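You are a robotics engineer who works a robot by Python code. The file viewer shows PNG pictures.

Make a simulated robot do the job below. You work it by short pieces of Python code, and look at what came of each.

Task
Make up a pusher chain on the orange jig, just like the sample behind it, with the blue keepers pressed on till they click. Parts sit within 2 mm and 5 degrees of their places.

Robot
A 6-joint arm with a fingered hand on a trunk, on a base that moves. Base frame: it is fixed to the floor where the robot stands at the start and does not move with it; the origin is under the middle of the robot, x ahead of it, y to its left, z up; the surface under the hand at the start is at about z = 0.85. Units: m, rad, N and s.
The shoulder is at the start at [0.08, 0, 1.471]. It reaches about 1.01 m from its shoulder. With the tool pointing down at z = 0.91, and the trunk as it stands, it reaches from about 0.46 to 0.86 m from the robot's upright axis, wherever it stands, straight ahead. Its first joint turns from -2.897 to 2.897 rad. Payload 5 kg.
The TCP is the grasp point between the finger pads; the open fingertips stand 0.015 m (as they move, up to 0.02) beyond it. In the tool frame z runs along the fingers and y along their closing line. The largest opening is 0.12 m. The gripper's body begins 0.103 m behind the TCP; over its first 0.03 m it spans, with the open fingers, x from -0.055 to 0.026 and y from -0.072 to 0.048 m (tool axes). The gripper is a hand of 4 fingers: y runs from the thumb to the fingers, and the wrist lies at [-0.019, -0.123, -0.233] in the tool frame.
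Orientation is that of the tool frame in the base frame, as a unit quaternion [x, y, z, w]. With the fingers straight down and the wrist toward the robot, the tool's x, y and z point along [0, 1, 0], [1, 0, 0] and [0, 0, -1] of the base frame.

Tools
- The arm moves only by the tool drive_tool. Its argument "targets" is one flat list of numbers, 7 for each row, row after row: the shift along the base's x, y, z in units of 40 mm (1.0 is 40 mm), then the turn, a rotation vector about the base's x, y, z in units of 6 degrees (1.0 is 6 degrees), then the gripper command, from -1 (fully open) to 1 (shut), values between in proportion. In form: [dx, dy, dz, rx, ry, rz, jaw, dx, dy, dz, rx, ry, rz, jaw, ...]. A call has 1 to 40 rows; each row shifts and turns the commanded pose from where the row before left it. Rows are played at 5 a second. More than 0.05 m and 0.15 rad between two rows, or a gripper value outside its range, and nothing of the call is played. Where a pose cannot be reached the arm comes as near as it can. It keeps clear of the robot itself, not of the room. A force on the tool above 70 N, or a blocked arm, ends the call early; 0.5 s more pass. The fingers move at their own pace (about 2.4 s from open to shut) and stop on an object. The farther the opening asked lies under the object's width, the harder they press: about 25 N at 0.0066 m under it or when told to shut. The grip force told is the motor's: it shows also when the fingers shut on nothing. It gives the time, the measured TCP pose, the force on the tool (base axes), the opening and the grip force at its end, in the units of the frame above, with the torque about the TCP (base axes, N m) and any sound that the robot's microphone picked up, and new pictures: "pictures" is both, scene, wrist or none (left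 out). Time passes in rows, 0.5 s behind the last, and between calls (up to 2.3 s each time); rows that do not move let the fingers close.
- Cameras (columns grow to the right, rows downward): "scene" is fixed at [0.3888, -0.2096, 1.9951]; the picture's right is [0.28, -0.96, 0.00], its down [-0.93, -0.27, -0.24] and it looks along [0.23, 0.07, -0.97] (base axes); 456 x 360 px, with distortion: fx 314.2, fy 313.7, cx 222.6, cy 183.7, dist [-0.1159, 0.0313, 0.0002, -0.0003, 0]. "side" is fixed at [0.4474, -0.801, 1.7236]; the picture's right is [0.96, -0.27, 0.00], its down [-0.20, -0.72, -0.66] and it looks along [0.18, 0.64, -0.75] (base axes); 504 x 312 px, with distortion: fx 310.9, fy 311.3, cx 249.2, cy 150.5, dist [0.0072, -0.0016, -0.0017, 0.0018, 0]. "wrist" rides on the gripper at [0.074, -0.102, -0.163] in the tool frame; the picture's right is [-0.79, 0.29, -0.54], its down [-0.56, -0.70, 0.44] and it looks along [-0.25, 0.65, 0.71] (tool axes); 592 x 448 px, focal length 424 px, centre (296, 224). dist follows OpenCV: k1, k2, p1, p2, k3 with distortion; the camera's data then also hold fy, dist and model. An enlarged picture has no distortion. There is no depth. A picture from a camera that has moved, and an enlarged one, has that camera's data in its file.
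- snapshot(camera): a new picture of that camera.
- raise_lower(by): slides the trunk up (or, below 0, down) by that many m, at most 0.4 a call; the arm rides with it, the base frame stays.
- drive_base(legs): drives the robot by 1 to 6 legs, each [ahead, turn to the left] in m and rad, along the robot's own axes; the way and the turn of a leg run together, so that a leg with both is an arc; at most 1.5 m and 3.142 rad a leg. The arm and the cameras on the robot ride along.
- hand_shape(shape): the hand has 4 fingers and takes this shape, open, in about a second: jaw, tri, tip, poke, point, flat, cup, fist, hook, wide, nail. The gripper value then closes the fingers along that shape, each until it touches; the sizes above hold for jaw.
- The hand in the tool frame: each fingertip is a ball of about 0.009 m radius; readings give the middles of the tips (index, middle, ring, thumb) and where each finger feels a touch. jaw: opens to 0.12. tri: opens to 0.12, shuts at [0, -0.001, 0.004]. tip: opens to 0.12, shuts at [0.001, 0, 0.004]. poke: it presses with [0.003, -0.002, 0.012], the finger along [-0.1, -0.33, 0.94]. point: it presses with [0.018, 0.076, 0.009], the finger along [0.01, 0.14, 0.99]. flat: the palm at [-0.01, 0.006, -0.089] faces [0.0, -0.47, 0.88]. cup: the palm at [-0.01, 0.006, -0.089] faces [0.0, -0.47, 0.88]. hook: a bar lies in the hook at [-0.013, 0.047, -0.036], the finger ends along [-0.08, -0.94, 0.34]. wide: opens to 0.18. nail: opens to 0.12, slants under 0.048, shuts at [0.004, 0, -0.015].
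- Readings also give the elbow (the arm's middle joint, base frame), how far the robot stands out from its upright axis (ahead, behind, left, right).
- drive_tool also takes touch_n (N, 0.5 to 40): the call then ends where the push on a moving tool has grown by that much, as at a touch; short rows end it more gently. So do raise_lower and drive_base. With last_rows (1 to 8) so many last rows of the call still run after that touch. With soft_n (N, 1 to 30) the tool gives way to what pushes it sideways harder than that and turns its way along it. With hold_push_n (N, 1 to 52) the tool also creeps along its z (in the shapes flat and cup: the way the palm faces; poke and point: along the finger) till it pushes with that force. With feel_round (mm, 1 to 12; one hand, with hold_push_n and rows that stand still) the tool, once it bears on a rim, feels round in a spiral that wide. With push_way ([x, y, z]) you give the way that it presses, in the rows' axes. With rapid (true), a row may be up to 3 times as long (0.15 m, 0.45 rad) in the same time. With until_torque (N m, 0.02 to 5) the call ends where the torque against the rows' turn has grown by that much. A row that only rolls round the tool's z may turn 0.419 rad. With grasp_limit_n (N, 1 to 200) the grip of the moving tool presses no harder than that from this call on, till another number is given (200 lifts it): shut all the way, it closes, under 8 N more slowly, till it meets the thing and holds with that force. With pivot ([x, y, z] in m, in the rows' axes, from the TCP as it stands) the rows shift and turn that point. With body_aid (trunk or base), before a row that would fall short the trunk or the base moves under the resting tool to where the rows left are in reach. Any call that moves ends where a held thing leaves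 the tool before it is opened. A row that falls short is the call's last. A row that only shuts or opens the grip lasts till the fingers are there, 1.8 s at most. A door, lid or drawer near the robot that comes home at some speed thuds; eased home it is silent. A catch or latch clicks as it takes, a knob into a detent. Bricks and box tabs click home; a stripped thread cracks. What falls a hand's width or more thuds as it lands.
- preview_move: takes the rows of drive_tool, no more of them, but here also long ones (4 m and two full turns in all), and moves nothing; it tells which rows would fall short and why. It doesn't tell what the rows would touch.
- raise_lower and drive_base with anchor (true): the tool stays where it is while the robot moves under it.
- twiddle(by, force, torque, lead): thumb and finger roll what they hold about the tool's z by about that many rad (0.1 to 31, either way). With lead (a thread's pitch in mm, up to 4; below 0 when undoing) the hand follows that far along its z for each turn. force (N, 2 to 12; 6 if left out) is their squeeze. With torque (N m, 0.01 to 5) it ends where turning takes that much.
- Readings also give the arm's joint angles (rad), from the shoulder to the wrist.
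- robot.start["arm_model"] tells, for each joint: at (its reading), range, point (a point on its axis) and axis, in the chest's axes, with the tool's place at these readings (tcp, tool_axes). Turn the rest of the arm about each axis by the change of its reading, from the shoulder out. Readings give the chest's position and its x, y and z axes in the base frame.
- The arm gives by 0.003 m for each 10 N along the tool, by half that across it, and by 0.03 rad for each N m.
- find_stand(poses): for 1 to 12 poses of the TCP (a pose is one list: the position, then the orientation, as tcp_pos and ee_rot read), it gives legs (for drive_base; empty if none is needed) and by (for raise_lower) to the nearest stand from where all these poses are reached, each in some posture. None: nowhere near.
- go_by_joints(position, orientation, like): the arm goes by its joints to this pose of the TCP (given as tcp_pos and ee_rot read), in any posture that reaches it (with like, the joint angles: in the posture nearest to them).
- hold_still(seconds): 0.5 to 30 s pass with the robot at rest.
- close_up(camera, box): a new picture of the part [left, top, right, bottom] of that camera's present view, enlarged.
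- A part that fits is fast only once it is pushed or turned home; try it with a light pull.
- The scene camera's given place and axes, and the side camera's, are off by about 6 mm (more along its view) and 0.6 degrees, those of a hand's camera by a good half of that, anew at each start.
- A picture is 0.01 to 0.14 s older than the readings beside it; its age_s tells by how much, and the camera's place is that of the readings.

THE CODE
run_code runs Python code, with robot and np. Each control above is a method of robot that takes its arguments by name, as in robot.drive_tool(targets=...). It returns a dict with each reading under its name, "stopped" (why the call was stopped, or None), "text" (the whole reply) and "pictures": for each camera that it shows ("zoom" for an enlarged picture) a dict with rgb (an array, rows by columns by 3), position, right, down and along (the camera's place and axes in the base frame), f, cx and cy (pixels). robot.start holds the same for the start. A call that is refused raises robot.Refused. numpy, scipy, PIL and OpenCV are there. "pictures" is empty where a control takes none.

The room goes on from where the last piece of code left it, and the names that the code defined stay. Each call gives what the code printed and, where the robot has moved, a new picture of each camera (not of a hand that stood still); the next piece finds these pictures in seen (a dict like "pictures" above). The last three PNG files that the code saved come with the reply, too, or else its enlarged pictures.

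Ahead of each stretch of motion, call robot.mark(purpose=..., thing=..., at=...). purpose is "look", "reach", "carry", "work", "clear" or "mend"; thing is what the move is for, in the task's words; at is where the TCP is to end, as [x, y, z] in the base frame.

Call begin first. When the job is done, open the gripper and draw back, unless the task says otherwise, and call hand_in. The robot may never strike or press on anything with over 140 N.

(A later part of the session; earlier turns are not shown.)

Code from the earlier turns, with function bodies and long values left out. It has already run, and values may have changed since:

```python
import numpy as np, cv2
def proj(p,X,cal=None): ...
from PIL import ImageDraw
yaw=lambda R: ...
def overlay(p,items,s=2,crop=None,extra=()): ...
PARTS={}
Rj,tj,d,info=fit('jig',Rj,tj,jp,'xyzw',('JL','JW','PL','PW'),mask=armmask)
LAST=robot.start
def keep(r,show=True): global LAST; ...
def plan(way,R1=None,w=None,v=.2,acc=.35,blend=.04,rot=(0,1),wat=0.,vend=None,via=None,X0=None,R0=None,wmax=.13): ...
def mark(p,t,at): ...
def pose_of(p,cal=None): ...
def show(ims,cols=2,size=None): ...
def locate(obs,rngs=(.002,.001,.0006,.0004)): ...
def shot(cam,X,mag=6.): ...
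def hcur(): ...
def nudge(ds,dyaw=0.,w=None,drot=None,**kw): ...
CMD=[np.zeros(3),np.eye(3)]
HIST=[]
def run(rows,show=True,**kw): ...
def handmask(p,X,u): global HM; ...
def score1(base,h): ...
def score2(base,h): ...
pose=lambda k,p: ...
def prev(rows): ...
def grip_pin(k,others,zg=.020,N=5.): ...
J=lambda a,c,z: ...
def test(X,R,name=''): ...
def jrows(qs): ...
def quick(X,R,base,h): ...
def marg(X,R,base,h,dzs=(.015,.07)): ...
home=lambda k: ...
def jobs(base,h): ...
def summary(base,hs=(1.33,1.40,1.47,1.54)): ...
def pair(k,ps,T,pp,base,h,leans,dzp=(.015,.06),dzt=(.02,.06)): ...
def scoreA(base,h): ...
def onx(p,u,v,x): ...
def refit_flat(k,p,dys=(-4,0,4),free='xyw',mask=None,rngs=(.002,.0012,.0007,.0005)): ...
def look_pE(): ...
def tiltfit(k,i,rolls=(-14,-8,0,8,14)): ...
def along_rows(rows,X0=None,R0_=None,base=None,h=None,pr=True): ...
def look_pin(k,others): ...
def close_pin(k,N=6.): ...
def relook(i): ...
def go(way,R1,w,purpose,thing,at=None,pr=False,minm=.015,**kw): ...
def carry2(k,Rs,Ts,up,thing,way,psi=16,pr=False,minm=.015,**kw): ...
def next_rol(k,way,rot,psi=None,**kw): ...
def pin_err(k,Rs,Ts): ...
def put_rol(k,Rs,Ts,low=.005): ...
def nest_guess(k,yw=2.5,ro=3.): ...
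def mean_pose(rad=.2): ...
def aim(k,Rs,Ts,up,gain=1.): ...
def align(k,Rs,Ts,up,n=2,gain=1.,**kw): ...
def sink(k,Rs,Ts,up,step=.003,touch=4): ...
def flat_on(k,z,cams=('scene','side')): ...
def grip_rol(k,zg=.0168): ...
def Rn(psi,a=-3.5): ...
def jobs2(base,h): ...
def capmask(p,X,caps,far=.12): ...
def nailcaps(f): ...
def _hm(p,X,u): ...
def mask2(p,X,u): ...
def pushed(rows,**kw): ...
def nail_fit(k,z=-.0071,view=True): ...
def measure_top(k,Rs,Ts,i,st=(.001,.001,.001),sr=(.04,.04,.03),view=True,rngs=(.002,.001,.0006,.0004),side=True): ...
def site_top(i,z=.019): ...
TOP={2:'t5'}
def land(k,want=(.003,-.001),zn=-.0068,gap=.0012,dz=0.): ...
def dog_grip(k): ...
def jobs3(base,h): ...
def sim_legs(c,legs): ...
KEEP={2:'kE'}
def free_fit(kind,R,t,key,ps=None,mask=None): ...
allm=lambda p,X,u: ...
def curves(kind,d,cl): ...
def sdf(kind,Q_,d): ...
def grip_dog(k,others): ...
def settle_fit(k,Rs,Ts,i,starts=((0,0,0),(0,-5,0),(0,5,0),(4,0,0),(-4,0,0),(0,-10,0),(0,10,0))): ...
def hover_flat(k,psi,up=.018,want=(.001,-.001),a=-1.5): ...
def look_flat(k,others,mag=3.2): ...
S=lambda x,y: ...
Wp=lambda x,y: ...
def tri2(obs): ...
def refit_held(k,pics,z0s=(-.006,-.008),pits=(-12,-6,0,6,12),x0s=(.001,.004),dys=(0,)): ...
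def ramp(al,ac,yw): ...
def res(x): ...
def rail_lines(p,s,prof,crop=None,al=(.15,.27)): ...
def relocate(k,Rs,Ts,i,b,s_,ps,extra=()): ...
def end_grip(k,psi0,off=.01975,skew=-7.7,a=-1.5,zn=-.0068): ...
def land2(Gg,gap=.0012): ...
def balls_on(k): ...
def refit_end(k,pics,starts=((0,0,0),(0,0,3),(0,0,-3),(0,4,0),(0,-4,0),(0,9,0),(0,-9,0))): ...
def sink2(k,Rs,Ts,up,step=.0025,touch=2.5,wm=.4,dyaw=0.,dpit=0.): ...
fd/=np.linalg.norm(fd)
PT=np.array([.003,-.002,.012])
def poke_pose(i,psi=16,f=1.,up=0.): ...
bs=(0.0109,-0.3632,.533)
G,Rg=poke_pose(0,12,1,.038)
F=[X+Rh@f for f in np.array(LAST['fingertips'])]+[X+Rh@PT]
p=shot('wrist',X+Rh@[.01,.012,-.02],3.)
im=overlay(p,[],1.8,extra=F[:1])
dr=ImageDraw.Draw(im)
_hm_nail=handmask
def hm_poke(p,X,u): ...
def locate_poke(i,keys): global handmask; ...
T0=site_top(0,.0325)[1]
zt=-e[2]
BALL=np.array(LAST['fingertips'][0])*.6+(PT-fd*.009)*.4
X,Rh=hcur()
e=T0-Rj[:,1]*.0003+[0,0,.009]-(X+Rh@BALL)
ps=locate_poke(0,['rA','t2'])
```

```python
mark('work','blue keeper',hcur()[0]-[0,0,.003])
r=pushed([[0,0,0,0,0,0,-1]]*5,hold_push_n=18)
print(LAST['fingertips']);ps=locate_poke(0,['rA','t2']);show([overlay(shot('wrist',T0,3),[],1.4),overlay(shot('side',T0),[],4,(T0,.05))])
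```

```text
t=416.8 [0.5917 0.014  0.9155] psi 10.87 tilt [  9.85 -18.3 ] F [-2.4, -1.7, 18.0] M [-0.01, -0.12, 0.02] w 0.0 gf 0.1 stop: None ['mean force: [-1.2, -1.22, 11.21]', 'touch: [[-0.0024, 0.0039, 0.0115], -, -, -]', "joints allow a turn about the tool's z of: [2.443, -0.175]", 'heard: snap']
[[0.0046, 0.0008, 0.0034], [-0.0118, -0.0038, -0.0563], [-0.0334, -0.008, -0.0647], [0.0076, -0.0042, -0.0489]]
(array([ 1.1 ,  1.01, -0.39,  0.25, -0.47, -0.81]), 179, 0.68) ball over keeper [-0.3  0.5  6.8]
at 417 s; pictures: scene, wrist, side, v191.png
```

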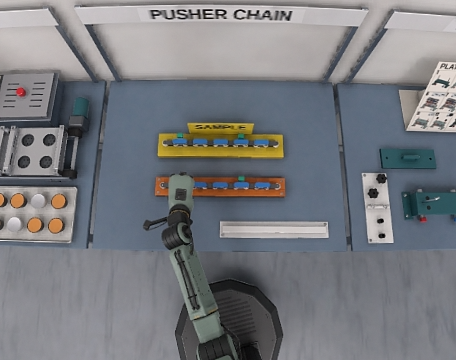

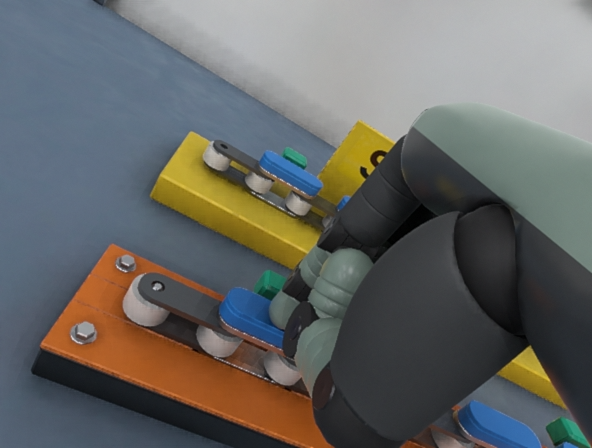

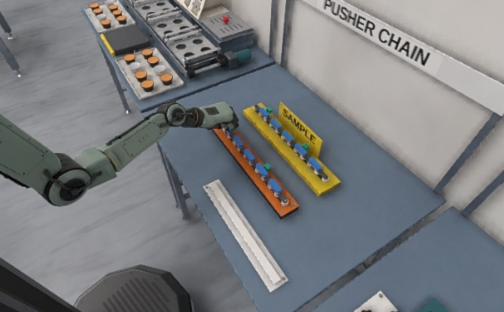

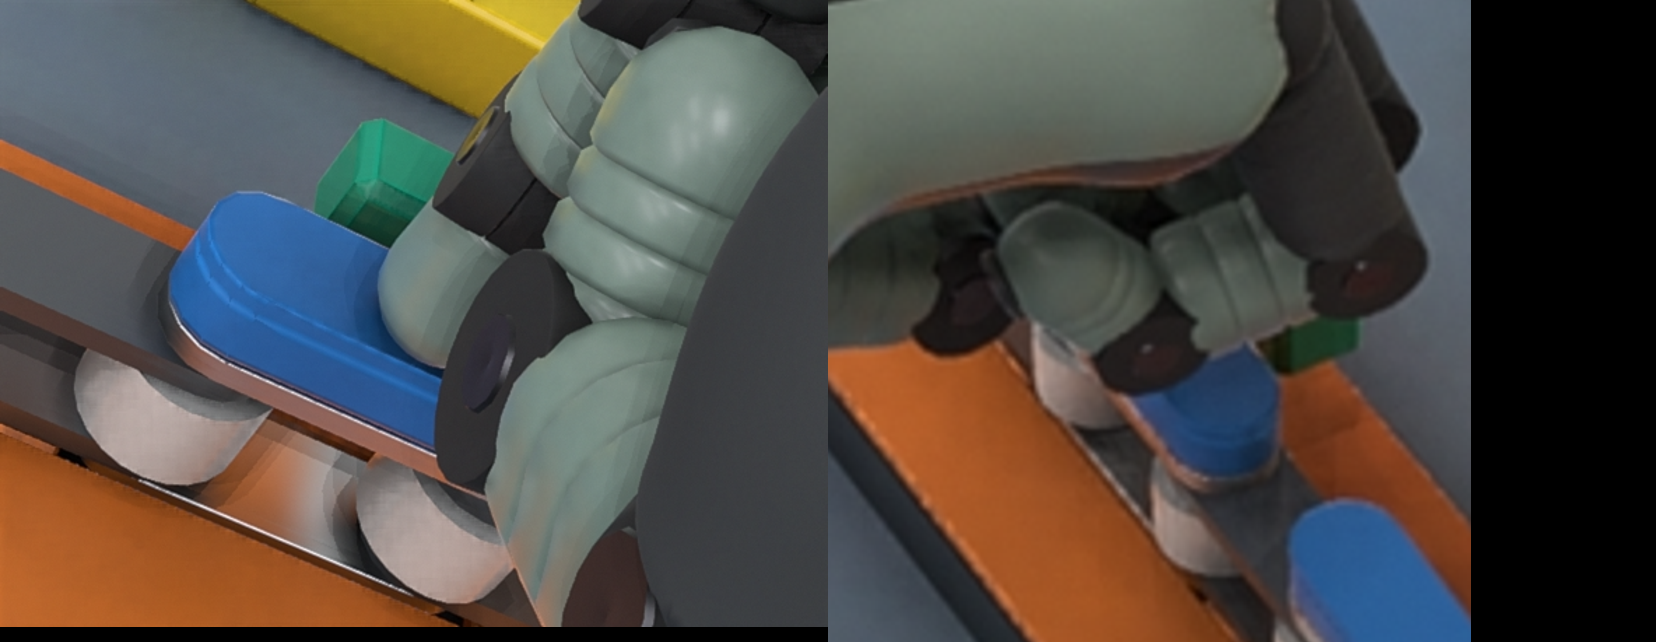

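```python
PARTS['kB'][1:]=site_top(0,.0231)[:2]
OFFP=-Rj[:,0]*.003-Rj[:,1]*.0032
def hop(i,keys):
    X,Rh=hcur();F=np.array(LAST['contact_force']);Xc=X-F*[.00015,.00015,.0003]
    G=site_top(i,.0325)[1]+OFFP+[0,0,.009+.004]-Rg@BALL
    rows=plan([np.r_[Xc[:2],G[2]+.016],G+[0,0,.016],G],None,None,X0=Xc,R0=Rg,blend=.02,acc=.3,v=.2,vend=(.003,.04));print('margin',along_rows(rows,Xc,Rg,pr=False));prev(rows)
    mark('reach','blue keeper',G-[0,0,.004]);r=run(rows);return locate_poke(i,keys)
ps=hop(1,['rB','kB']);T0=site_top(1,.0325)[1]
show([overlay(shot('wrist',T0-Rj[:,0]*.035,1.8),[],1.4),overlay(shot('side',T0),[],4,(T0,.08))])
```

```text
margin 0.2925887412905411
6 rows; every row is in reach
t=418.5 [ 0.611  -0.0573  0.9176] psi 10.86 tilt [  9.88 -17.87] F [0.7, 1.4, 2.1] M [0.0, 0.0, 0.04] w 0.0 gf 0.1 stop: None ['touch: [[0.0, 0.0018, 0.0117], -, -, -]', "joints allow a turn about the tool's z of: [2.618, -3.142]", 'heard: snap']
(array([-0.13,  1.37, -1.23, -0.71, -1.37,  0.27]), 213, 0.7) ball over keeper [-2.9 -3.2  7.8]
at 418 s; pictures: scene, wrist, side, v192.png
```

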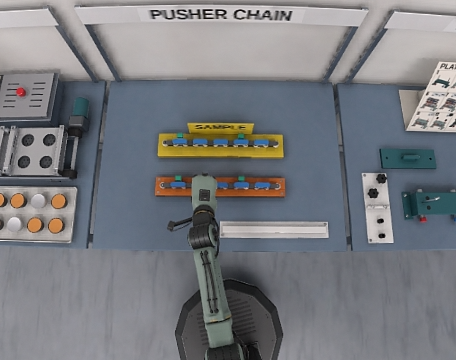

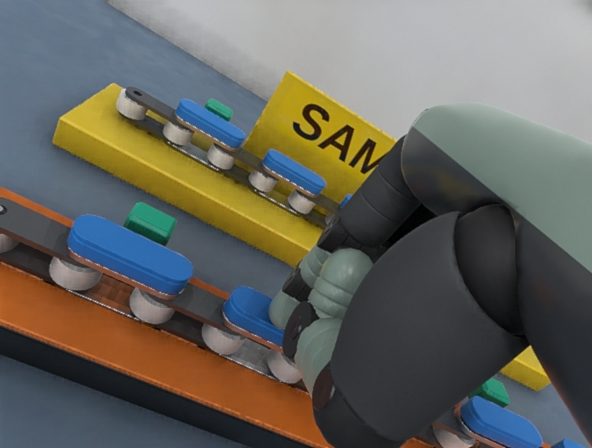

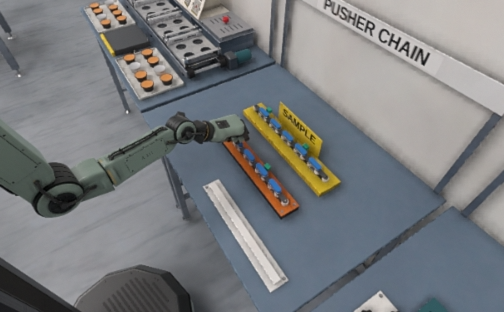

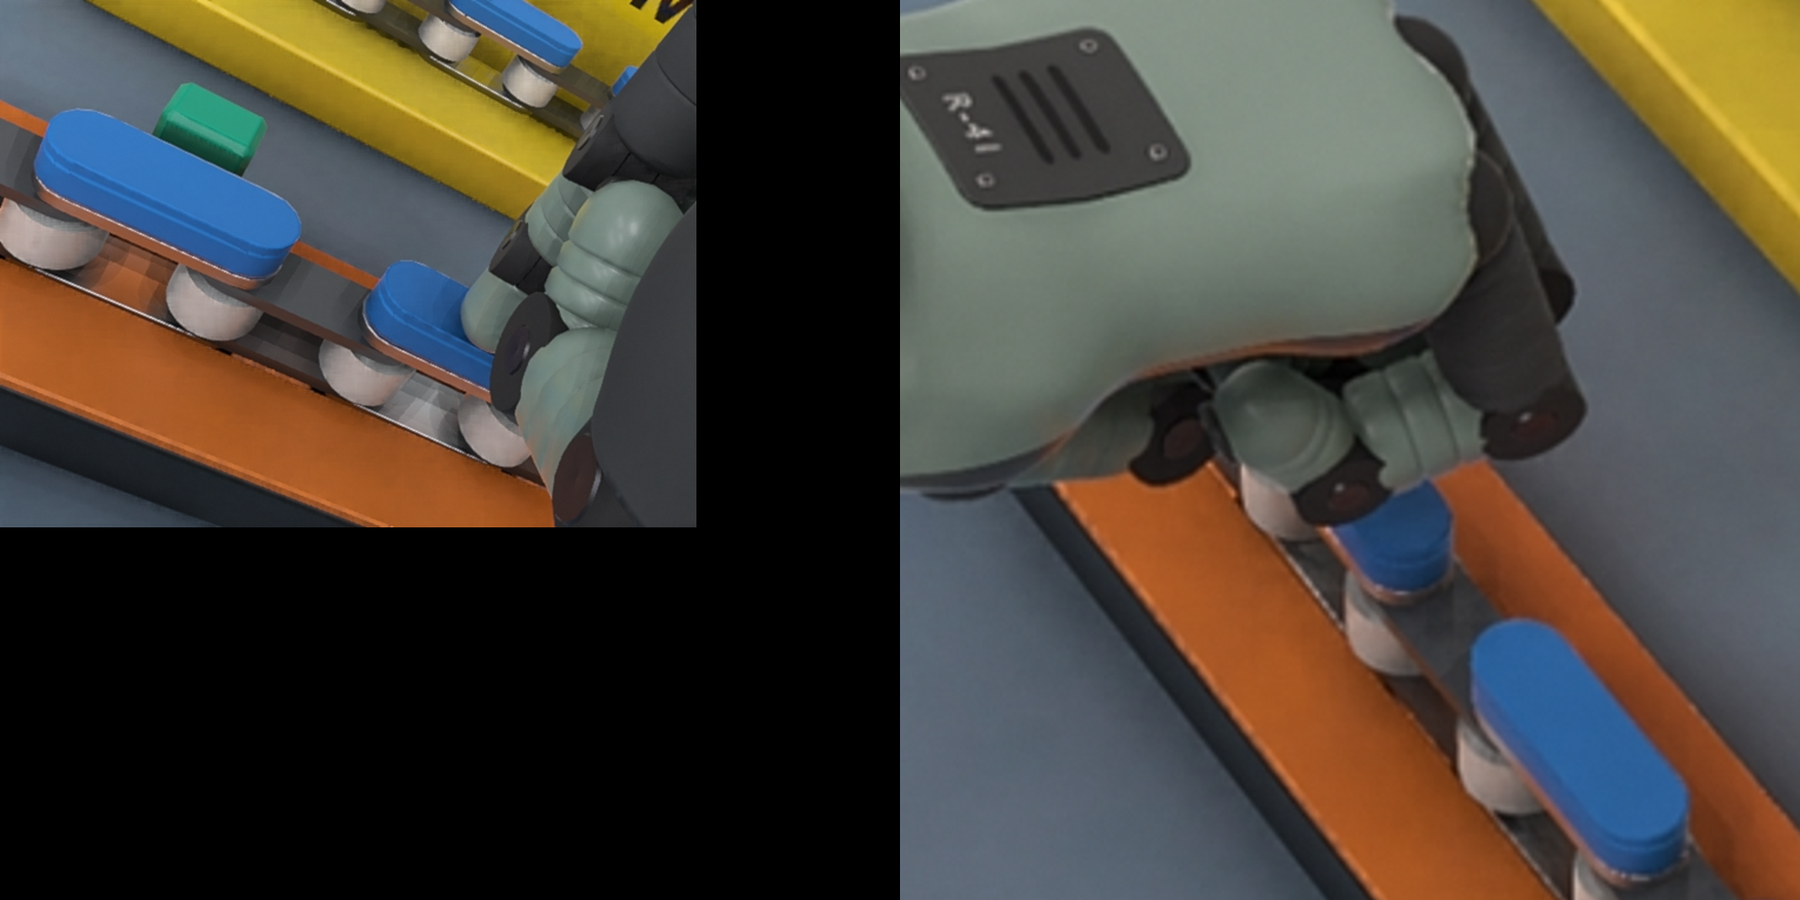

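```python
mark('work','blue keeper',hcur()[0]-[0,0,.001])
r=pushed([[0,0,0,0,0,0,-1]]*3,hold_push_n=14);PARTS['kA'][1:]=site_top(1,.0231)[:2]
ps=locate_poke(1,['rB','kB']);im0=overlay(shot('wrist',T0-Rj[:,0]*.01,3),[],1.2)
def hop(i,keys,up=.004):
    X,Rh=hcur();F=np.array(LAST['contact_force']);Xc=X-F*[.00015,.00015,.00058]
    G=site_top(i,.0325)[1]+OFFP+[0,0,.009+up]-Rg@BALL
    rows=plan([np.r_[Xc[:2],G[2]+.02],G+[0,0,.02],G],None,None,X0=Xc,R0=Rg,blend=.02,acc=.3,v=.2,vend=(.004,.03));print('margin',along_rows(rows,Xc,Rg,pr=False));prev(rows)
    mark('reach','blue keeper',G-[0,0,up]);r=run(rows);return locate_poke(i,keys)
ps=hop(3,['rC','kE']);T0=site_top(3,.0325)[1]
show([im0,overlay(shot('wrist',T0-Rj[:,0]*.02,2.2),[],1.2)])
```

```text
t=419.5 [ 0.6111 -0.0564  0.9176] psi 10.80 tilt [ 10.17 -18.43] F [-1.2, -0.7, 13.0] M [0.01, -0.09, 0.01] w 0.0 gf 0.0 stop: None ['mean force: [-0.75, -0.32, 9.74]', 'touch: [[-0.0023, 0.0037, 0.0128], -, -, -]', "joints allow a turn about the tool's z of: [2.618, 0.0]"]
(array([ 0.86,  0.83, -1.16, -0.77, -1.94,  0.3 ]), 222, 0.56) ball over keeper [-3.  -2.1  7.1]
margin 0.2643309441308779
9 rows; every row is in reach
t=421.5 [ 0.6519 -0.2037  0.9196] psi 10.86 tilt [  9.86 -17.71] F [0.5, 0.1, -0.7] M [-0.01, 0.0, -0.01] w 0.0 gf 0.1 stop: None ["joints allow a turn about the tool's z of: [2.967, -2.793]"]
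(array([ 0.52,  1.17, -0.27,  0.45,  0.84, -1.06]), 223, 0.68) ball over keeper [-2.6 -4.7 11.7]
at 422 s; pictures: scene, wrist, side, v193.png
```

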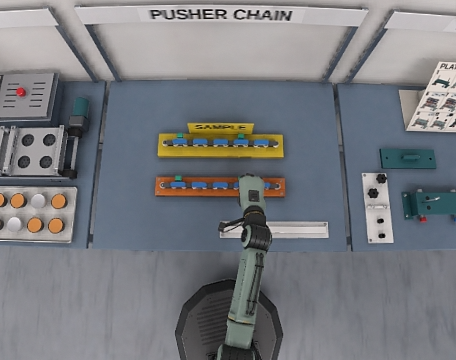

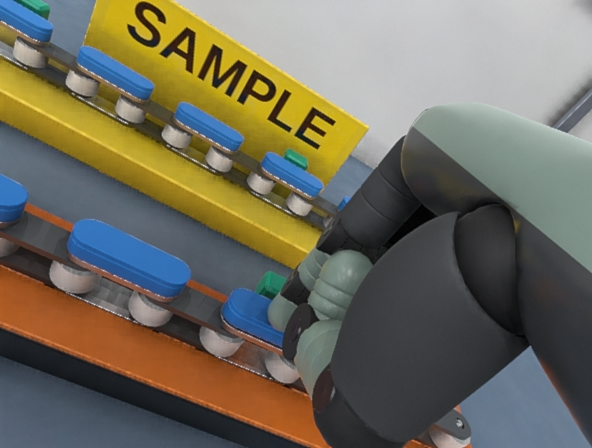

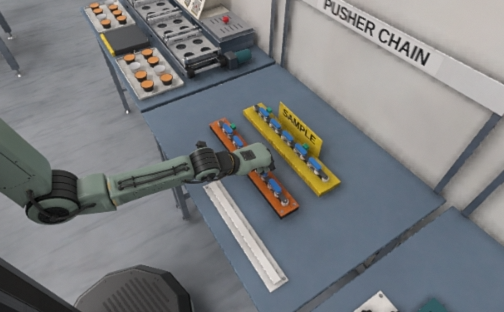

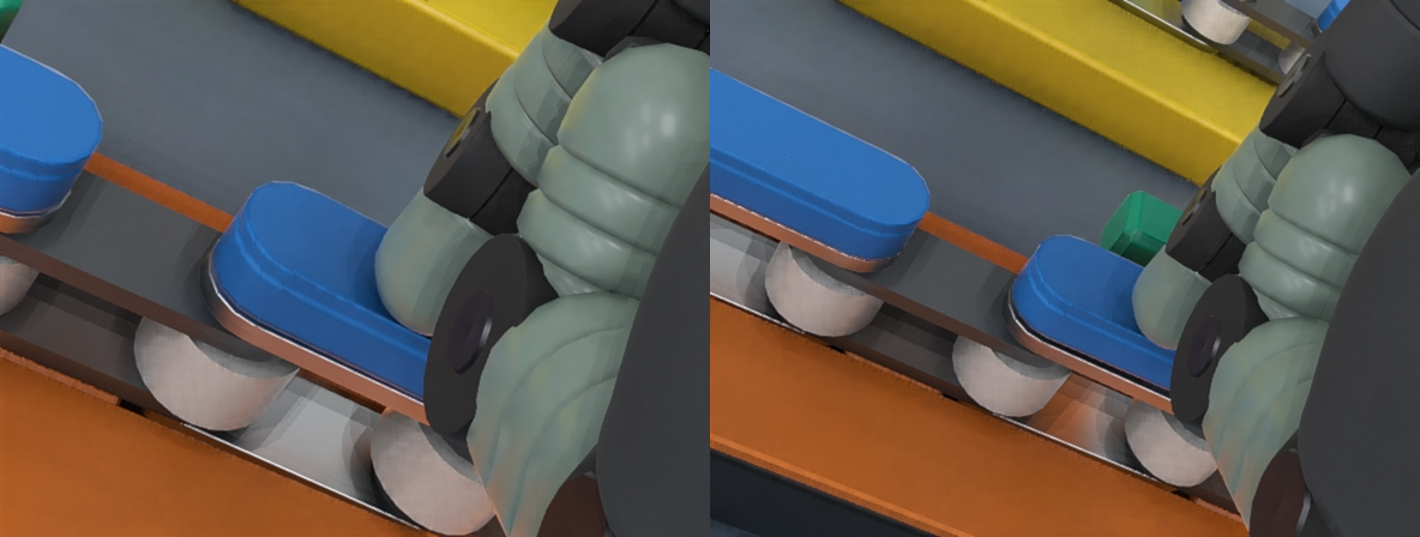

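```python
def press(i,keys,n=14):
    X,Rh=hcur();e=(site_top(i,.0325)[1]+OFFP-(X+Rh@BALL))*[1,1,0];print('lateral',np.round(e@Rj*1e3,1));mark('work','blue keeper',X+e-[0,0,.004])
    r=pushed([np.r_[e/.04,0,0,0,-1]]+[[0,0,0,0,0,0,-1]]*4,hold_push_n=n);locate_poke(i,keys);T0=site_top(i,.0325)[1]
    return r,[overlay(shot('wrist',T0-Rj[:,0]*.01,3),[],1.2),overlay(shot('side',T0),[],4,(T0,.05))]
r,ims=press(3,['rC','kE']);show(ims)
```

```text
lateral [-0.6  1.   0. ]
t=422.9 [ 0.652  -0.2038  0.915 ] psi 10.80 tilt [ 10.17 -18.43] F [-3.2, 0.6, 16.3] M [0.01, -0.06, 0.0] w 0.0 gf 0.1 stop: None ['mean force: [-2.53, -0.12, 12.51]', 'touch: [[-0.0016, 0.0026, 0.0125], -, -, -]', "joints allow a turn about the tool's z of: [0.0, -2.793]", 'heard: snap']
(array([ 0.34,  1.99,  0.65,  0.2 ,  0.39, -0.06]), 223, 0.65) ball over keeper [-2.2 -4.3  6.7]
at 423 s; pictures: scene, wrist, side, v194.png
```

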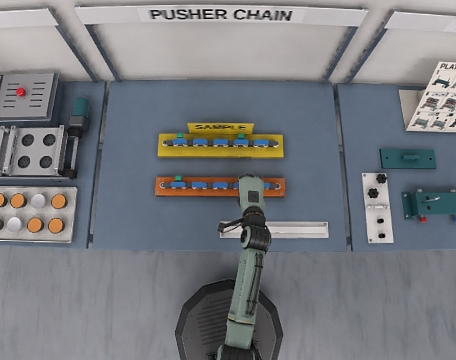

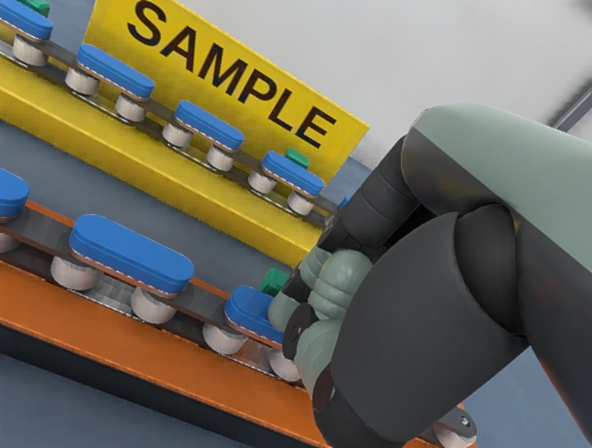

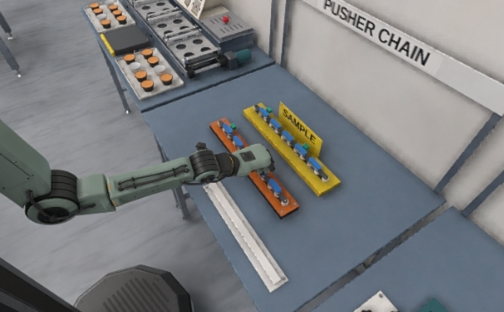

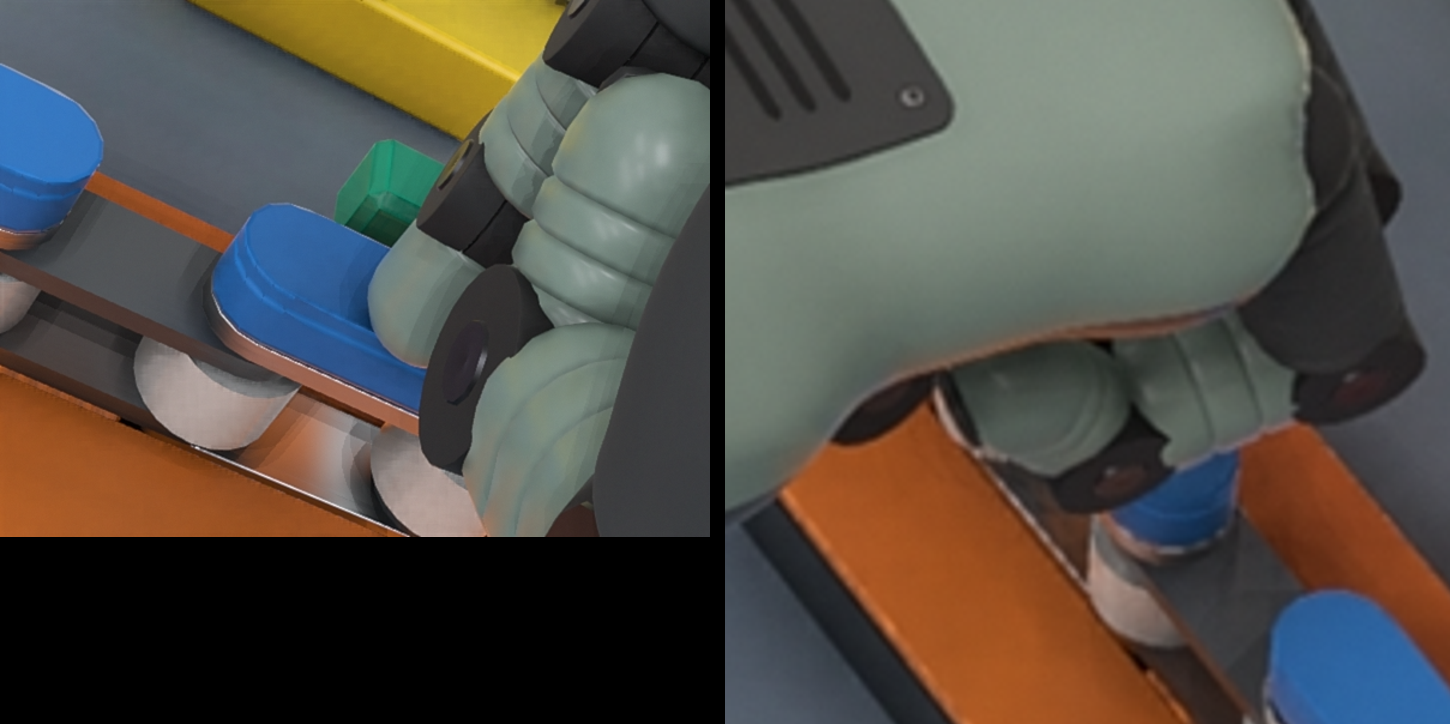

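```python
PARTS['kC'][1:]=site_top(3,.0231)[:2]
ps=hop(4,['rE','kC'],up=.0045)
r,ims=press(4,['rE','kC']);show(ims)
```

```text
margin 0.2791464723781946
7 rows; every row is in reach
t=424.7 [ 0.6733 -0.2757  0.9226] psi 10.70 tilt [  9.83 -17.57] F [-0.3, 0.0, 0.2] M [-0.01, -0.03, -0.01] w 0.0 gf 0.0 stop: None ["joints allow a turn about the tool's z of: [3.142, -2.618]"]
(array([-0.08,  1.28, -1.23, -1.14,  0.57,  0.83]), 184, 0.7) ball over keeper [-3.7 -5.3 12.4]
lateral [0.9 1.1 0. ]
t=425.9 [ 0.6749 -0.2767  0.9168] psi 10.75 tilt [  9.98 -18.28] F [-3.3, 2.0, 16.8] M [0.02, -0.04, 0.04] w 0.0 gf 0.1 stop: None ['mean force: [-1.41, 1.05, 10.73]', 'touch: [[-0.0008, 0.0022, 0.0121], -, -, -]', "joints allow a turn about the tool's z of: [3.142, -2.618]", 'heard: snap']
(array([-0.48,  1.9 , -0.5 ,  0.55,  0.62, -0.38]), 196, 0.73) ball over keeper [-3.  -4.3  6.5]
at 426 s; pictures: scene, wrist, side, v195.png
```

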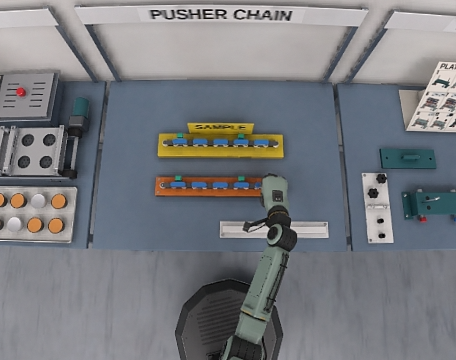

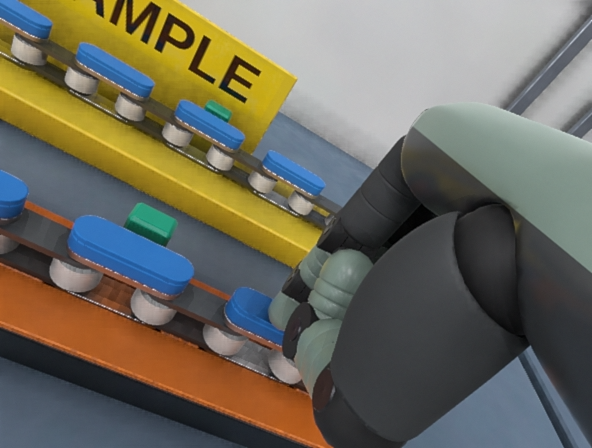

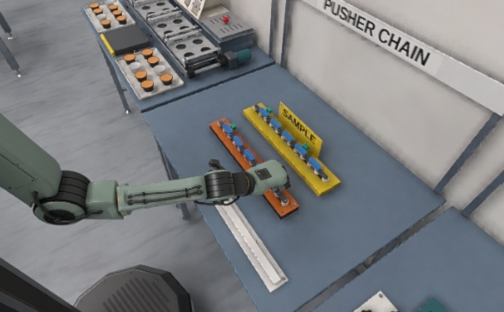

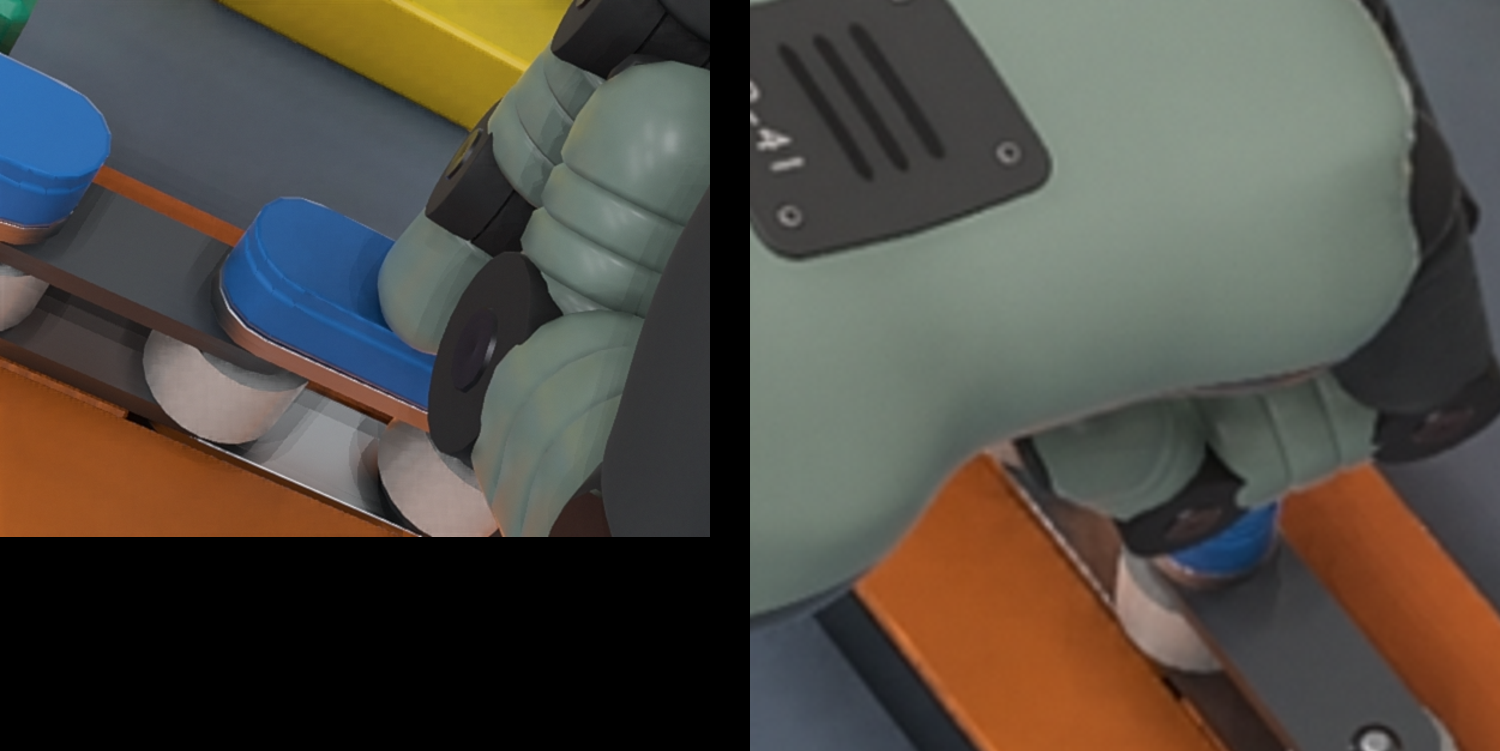

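```python
PARTS['kD'][1:]=site_top(4,.0231)[:2]
X,Rh=hcur();F=np.array(LAST['contact_force']);Xc=X-F*[.00015,.00015,.00058]
c=[]
for P in([.47,-.27,1.0],[.49,-.26,1.0],[.50,-.28,1.02],[.48,-.22,1.0],[.52,-.30,1.0]):
    for a in(0,8):
        R1=Rn(16,a);m=quick(np.array(P),R1,bs,1.5394)[0];c.append((P,a,round(m,2)))
print(c)
P,a,m=next(x for x in c if x[2]>.08);R1=Rn(16,a)
rows=plan([Xc+[0,0,.07],np.array(P)],R1,None,X0=Xc,R0=Rg,rot=(.1,1),blend=.05);print(along_rows(rows,Xc,Rg,pr=False));prev(rows)
mark('clear','finished pusher chain',P);r=run(rows)
r=keep(robot.hand_shape(shape='jaw'));GW=.12;HIST.append((LAST['clock'],CMD[0].copy(),CMD[1].copy(),None));print(LAST['fingertips'])
```

```text
[([0.47, -0.27, 1.0], 0, np.float64(0.04)), ([0.47, -0.27, 1.0], 8, np.float64(0.12)), ([0.49, -0.26, 1.0], 0, np.float64(0.08)), ([0.49, -0.26, 1.0], 8, np.float64(0.16)), ([0.5, -0.28, 1.02], 0, np.float64(0.12)), ([0.5, -0.28, 1.02], 8, np.float64(0.2)), ([0.48, -0.22, 1.0], 0, np.float64(0.06)), ([0.48, -0.22, 1.0], 8, np.float64(0.15)), ([0.52, -0.3, 1.0], 0, np.float64(0.15)), ([0.52, -0.3, 1.0], 8, np.float64(0.22))]
0.12057779290401399
10 rows; every row is in reach
t=428.3 [ 0.4705 -0.2706  1.0022] psi 16.06 tilt [-2.07  7.73] F [-0.1, 0.1, 0.4] M [0.01, -0.01, -0.01] w 0.0 gf 0.1 stop: None ["joints allow a turn about the tool's z of: [1.396, -1.047]"]
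t=429.2 [ 0.4709 -0.2706  1.002 ] psi 16.23 tilt [-2.11  7.89] F [0.6, -1.0, -0.6] M [-0.02, -0.01, 0.02] w 0.1123 gf 0.1 stop: None []
[[0.0059, 0.0634, 0.006], [-0.0145, 0.0643, 0.0051], [-0.0348, 0.0629, 0.0014], [-0.0003, -0.0663, 0.0029]]
at 429 s; pictures: scene, wrist, side
```

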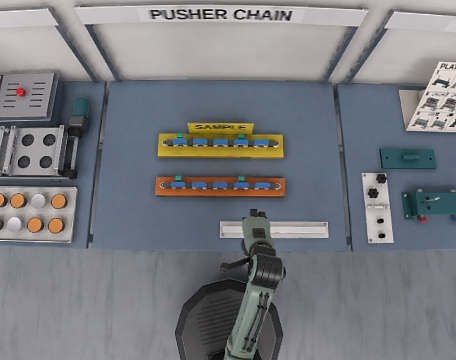

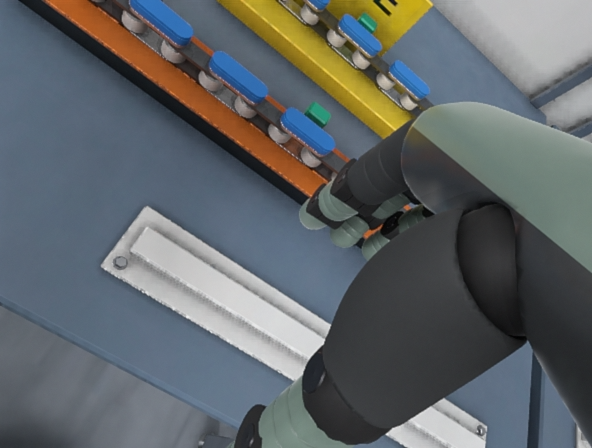

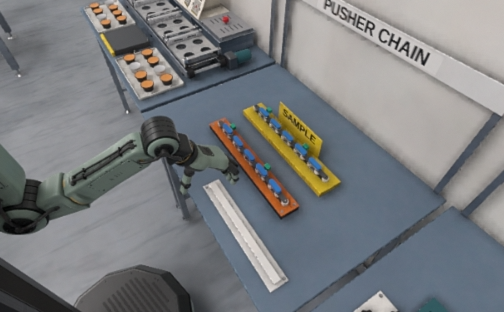

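```python
for i_ in range(5):
    j=KEEP[i_];R0_,T0,_=site_top(i_,.023);R,t,info,ps=free_fit(PARTS[j][0],R0_,T0,j)
    print(i_,j,'along/across',np.round(((t-tj)@Rj)[:2]*1e3-[(i_-2)*76.2,0],2),'height',round((t[2]-tj[2])*1e3,2),'yaw',round((yaw(R)-yaw(Rj)+90)%180-90,2),info['n'],round(info['inl'],2))
for n_,j in enumerate(['rA','rB','rD','rC','rE','rF']):
    R,t,info,ps=free_fit(*PARTS[j],j);print(j,np.round(((t-tj)@Rj)*1e3-[(n_-2.5)*76.2,0,0],2),'yaw',round((yaw(R)-yaw(Rj)+90)%180-90,2),info['n'],round(info['inl'],2))
for i_ in(0,3):
    j=TOP[i_];R0_,T0,_=site_top(i_);R,t,info,ps=free_fit('dog',R0_,T0,j);print(j,np.round(((t-tj)@Rj)*1e3-[(i_-2)*76.2,0,0],2),'yaw',round(yaw(R)-yaw(Rj),2),info['n'],round(info['inl'],2))
M=tj+Rj[:,1]*.07+[0,0,.02]
show([overlay(shot('scene',M,3.),[],3.)],cols=1)
show([overlay(shot('side',M-Rj[:,0]*.11,4.5),[],1.8),overlay(shot('side',M+Rj[:,0]*.11,4.),[],1.8)],cols=1)
show([overlay(shot('wrist',tj-Rj[:,0]*.04+[0,0,.02],2.6),[],1.5),overlay(shot('wrist',tj+Rj[:,0]*.06+[0,0,.02],2.6),[],1.5)])
```

```text
0 kB along/across [0.67 0.02] height 23.12 yaw 0.62 [65, 84] 0.88
1 kA along/across [ 0.66 -0.17] height 23.53 yaw -2.0 [76, 84] 0.85
2 kE along/across [ 0.38 -0.2 ] height 23.27 yaw -0.1 [79, 84] 0.87
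3 kC along/across [0.16 0.42] height 23.24 yaw 0.23 [64, 82] 0.83
4 kD along/across [0.09 0.19] height 23.48 yaw -0.48 [68, 83] 0.83
rA [ 0.57  0.07 -0.25] yaw 0.17 [100, 94] 0.9
rB [0.46 0.47 0.05] yaw 0.29 [46, 56] 0.92
rD [-0.06  0.03 -0.45] yaw 0.11 [45, 59] 0.86
rC [ 0.1   0.12 -0.04] yaw -0.1 [42, 58] 0.92
rE [ 0.09  0.57 -0.06] yaw -0.04 [43, 57] 0.92
rF [-0.29  0.23 -0.03] yaw -0.88 [100, 113] 0.96
t2 [-0.84  1.33 16.69] yaw -2.33 [25, 33] 0.69
t4 [-0.62  0.58 19.35] yaw -3.17 [42, 43] 0.56
at 429 s; pictures: v196.png, v197.png, v198.png
```

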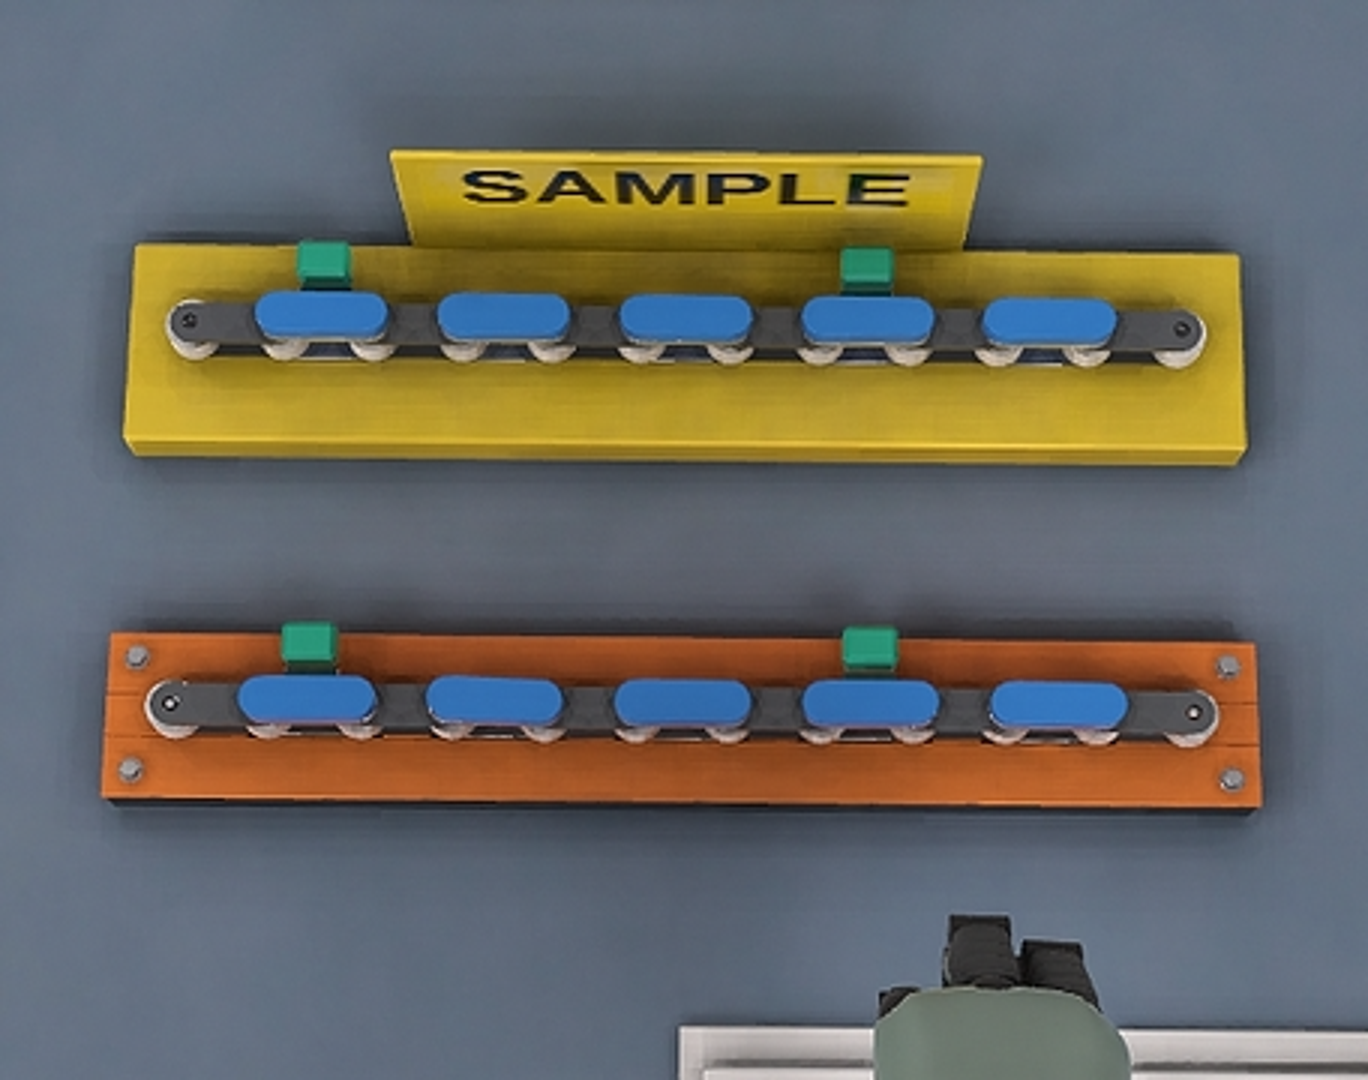

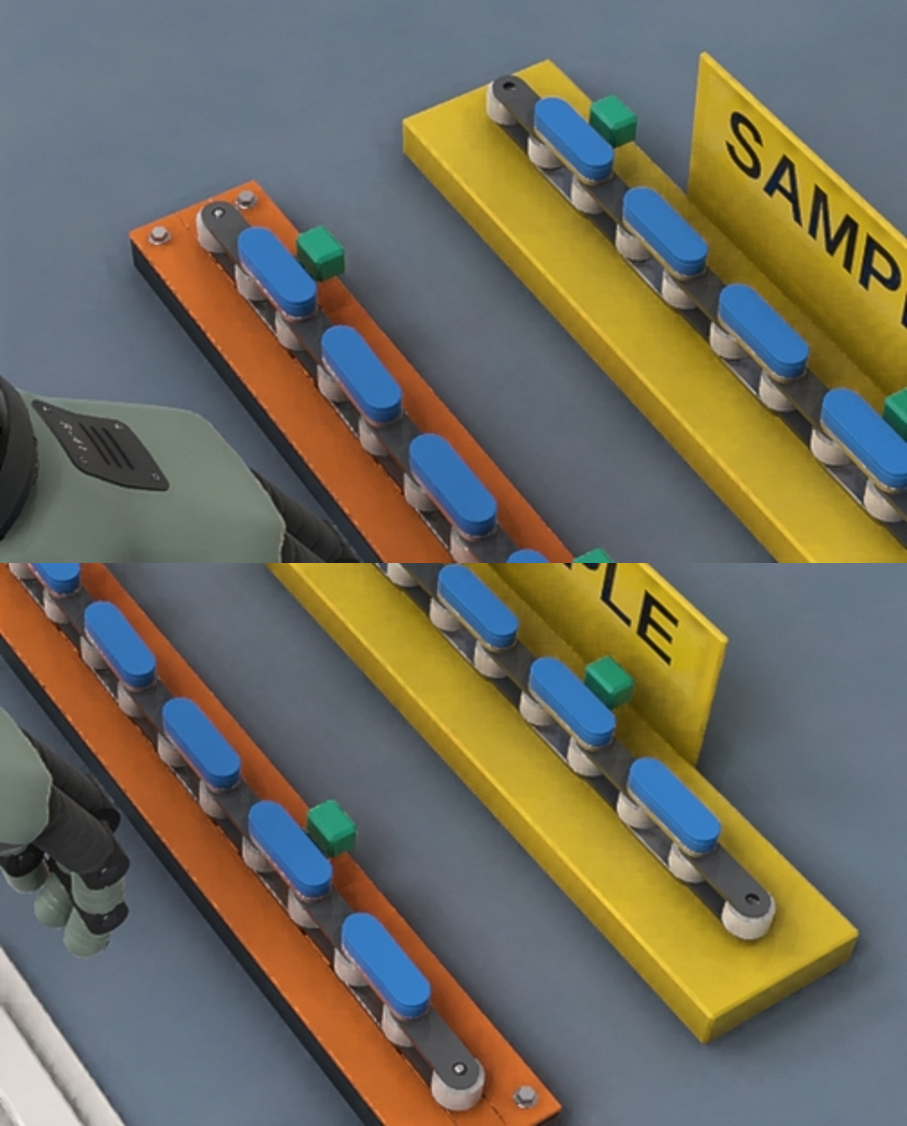

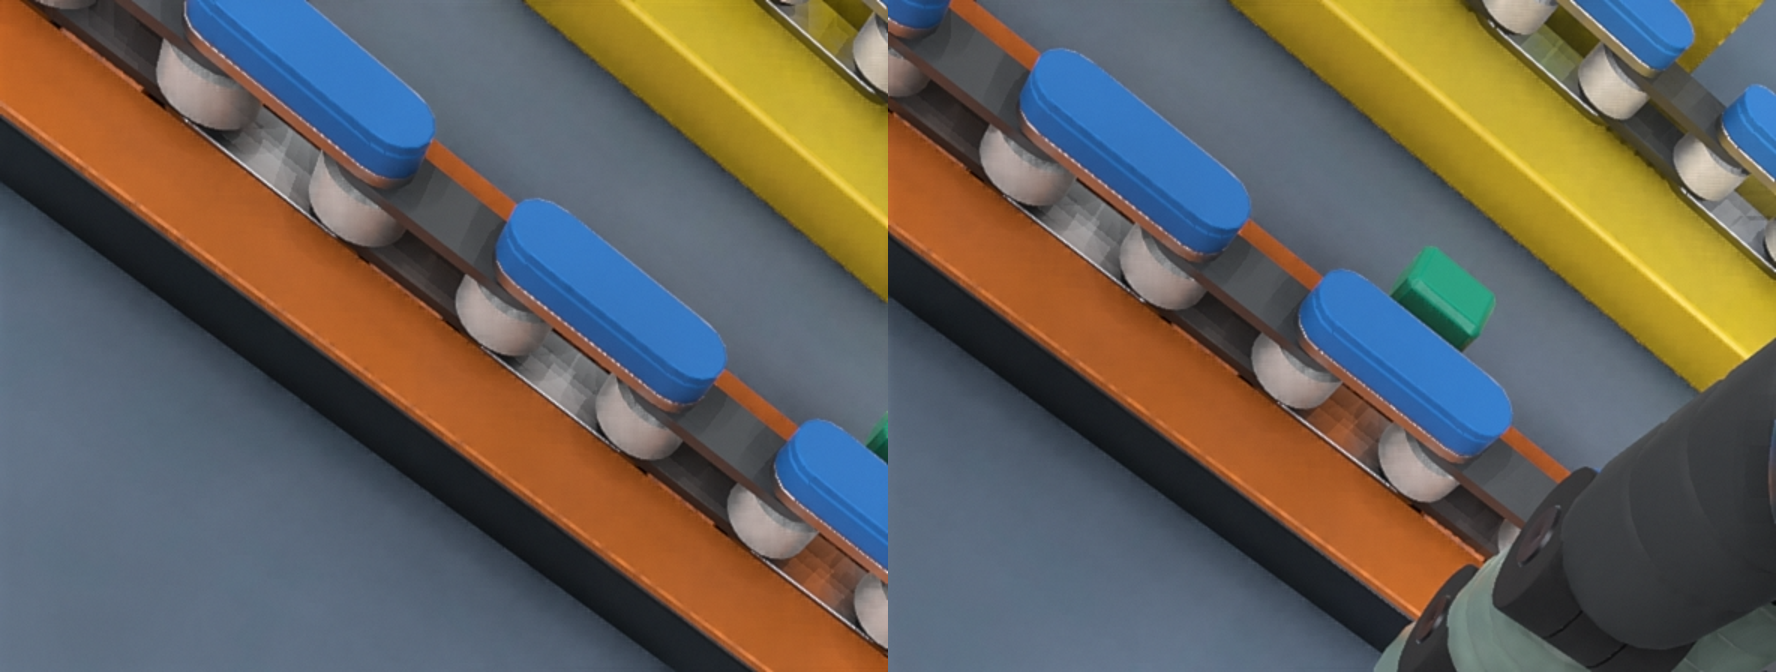

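Request:
hand_in()

```text
Handed in.
```

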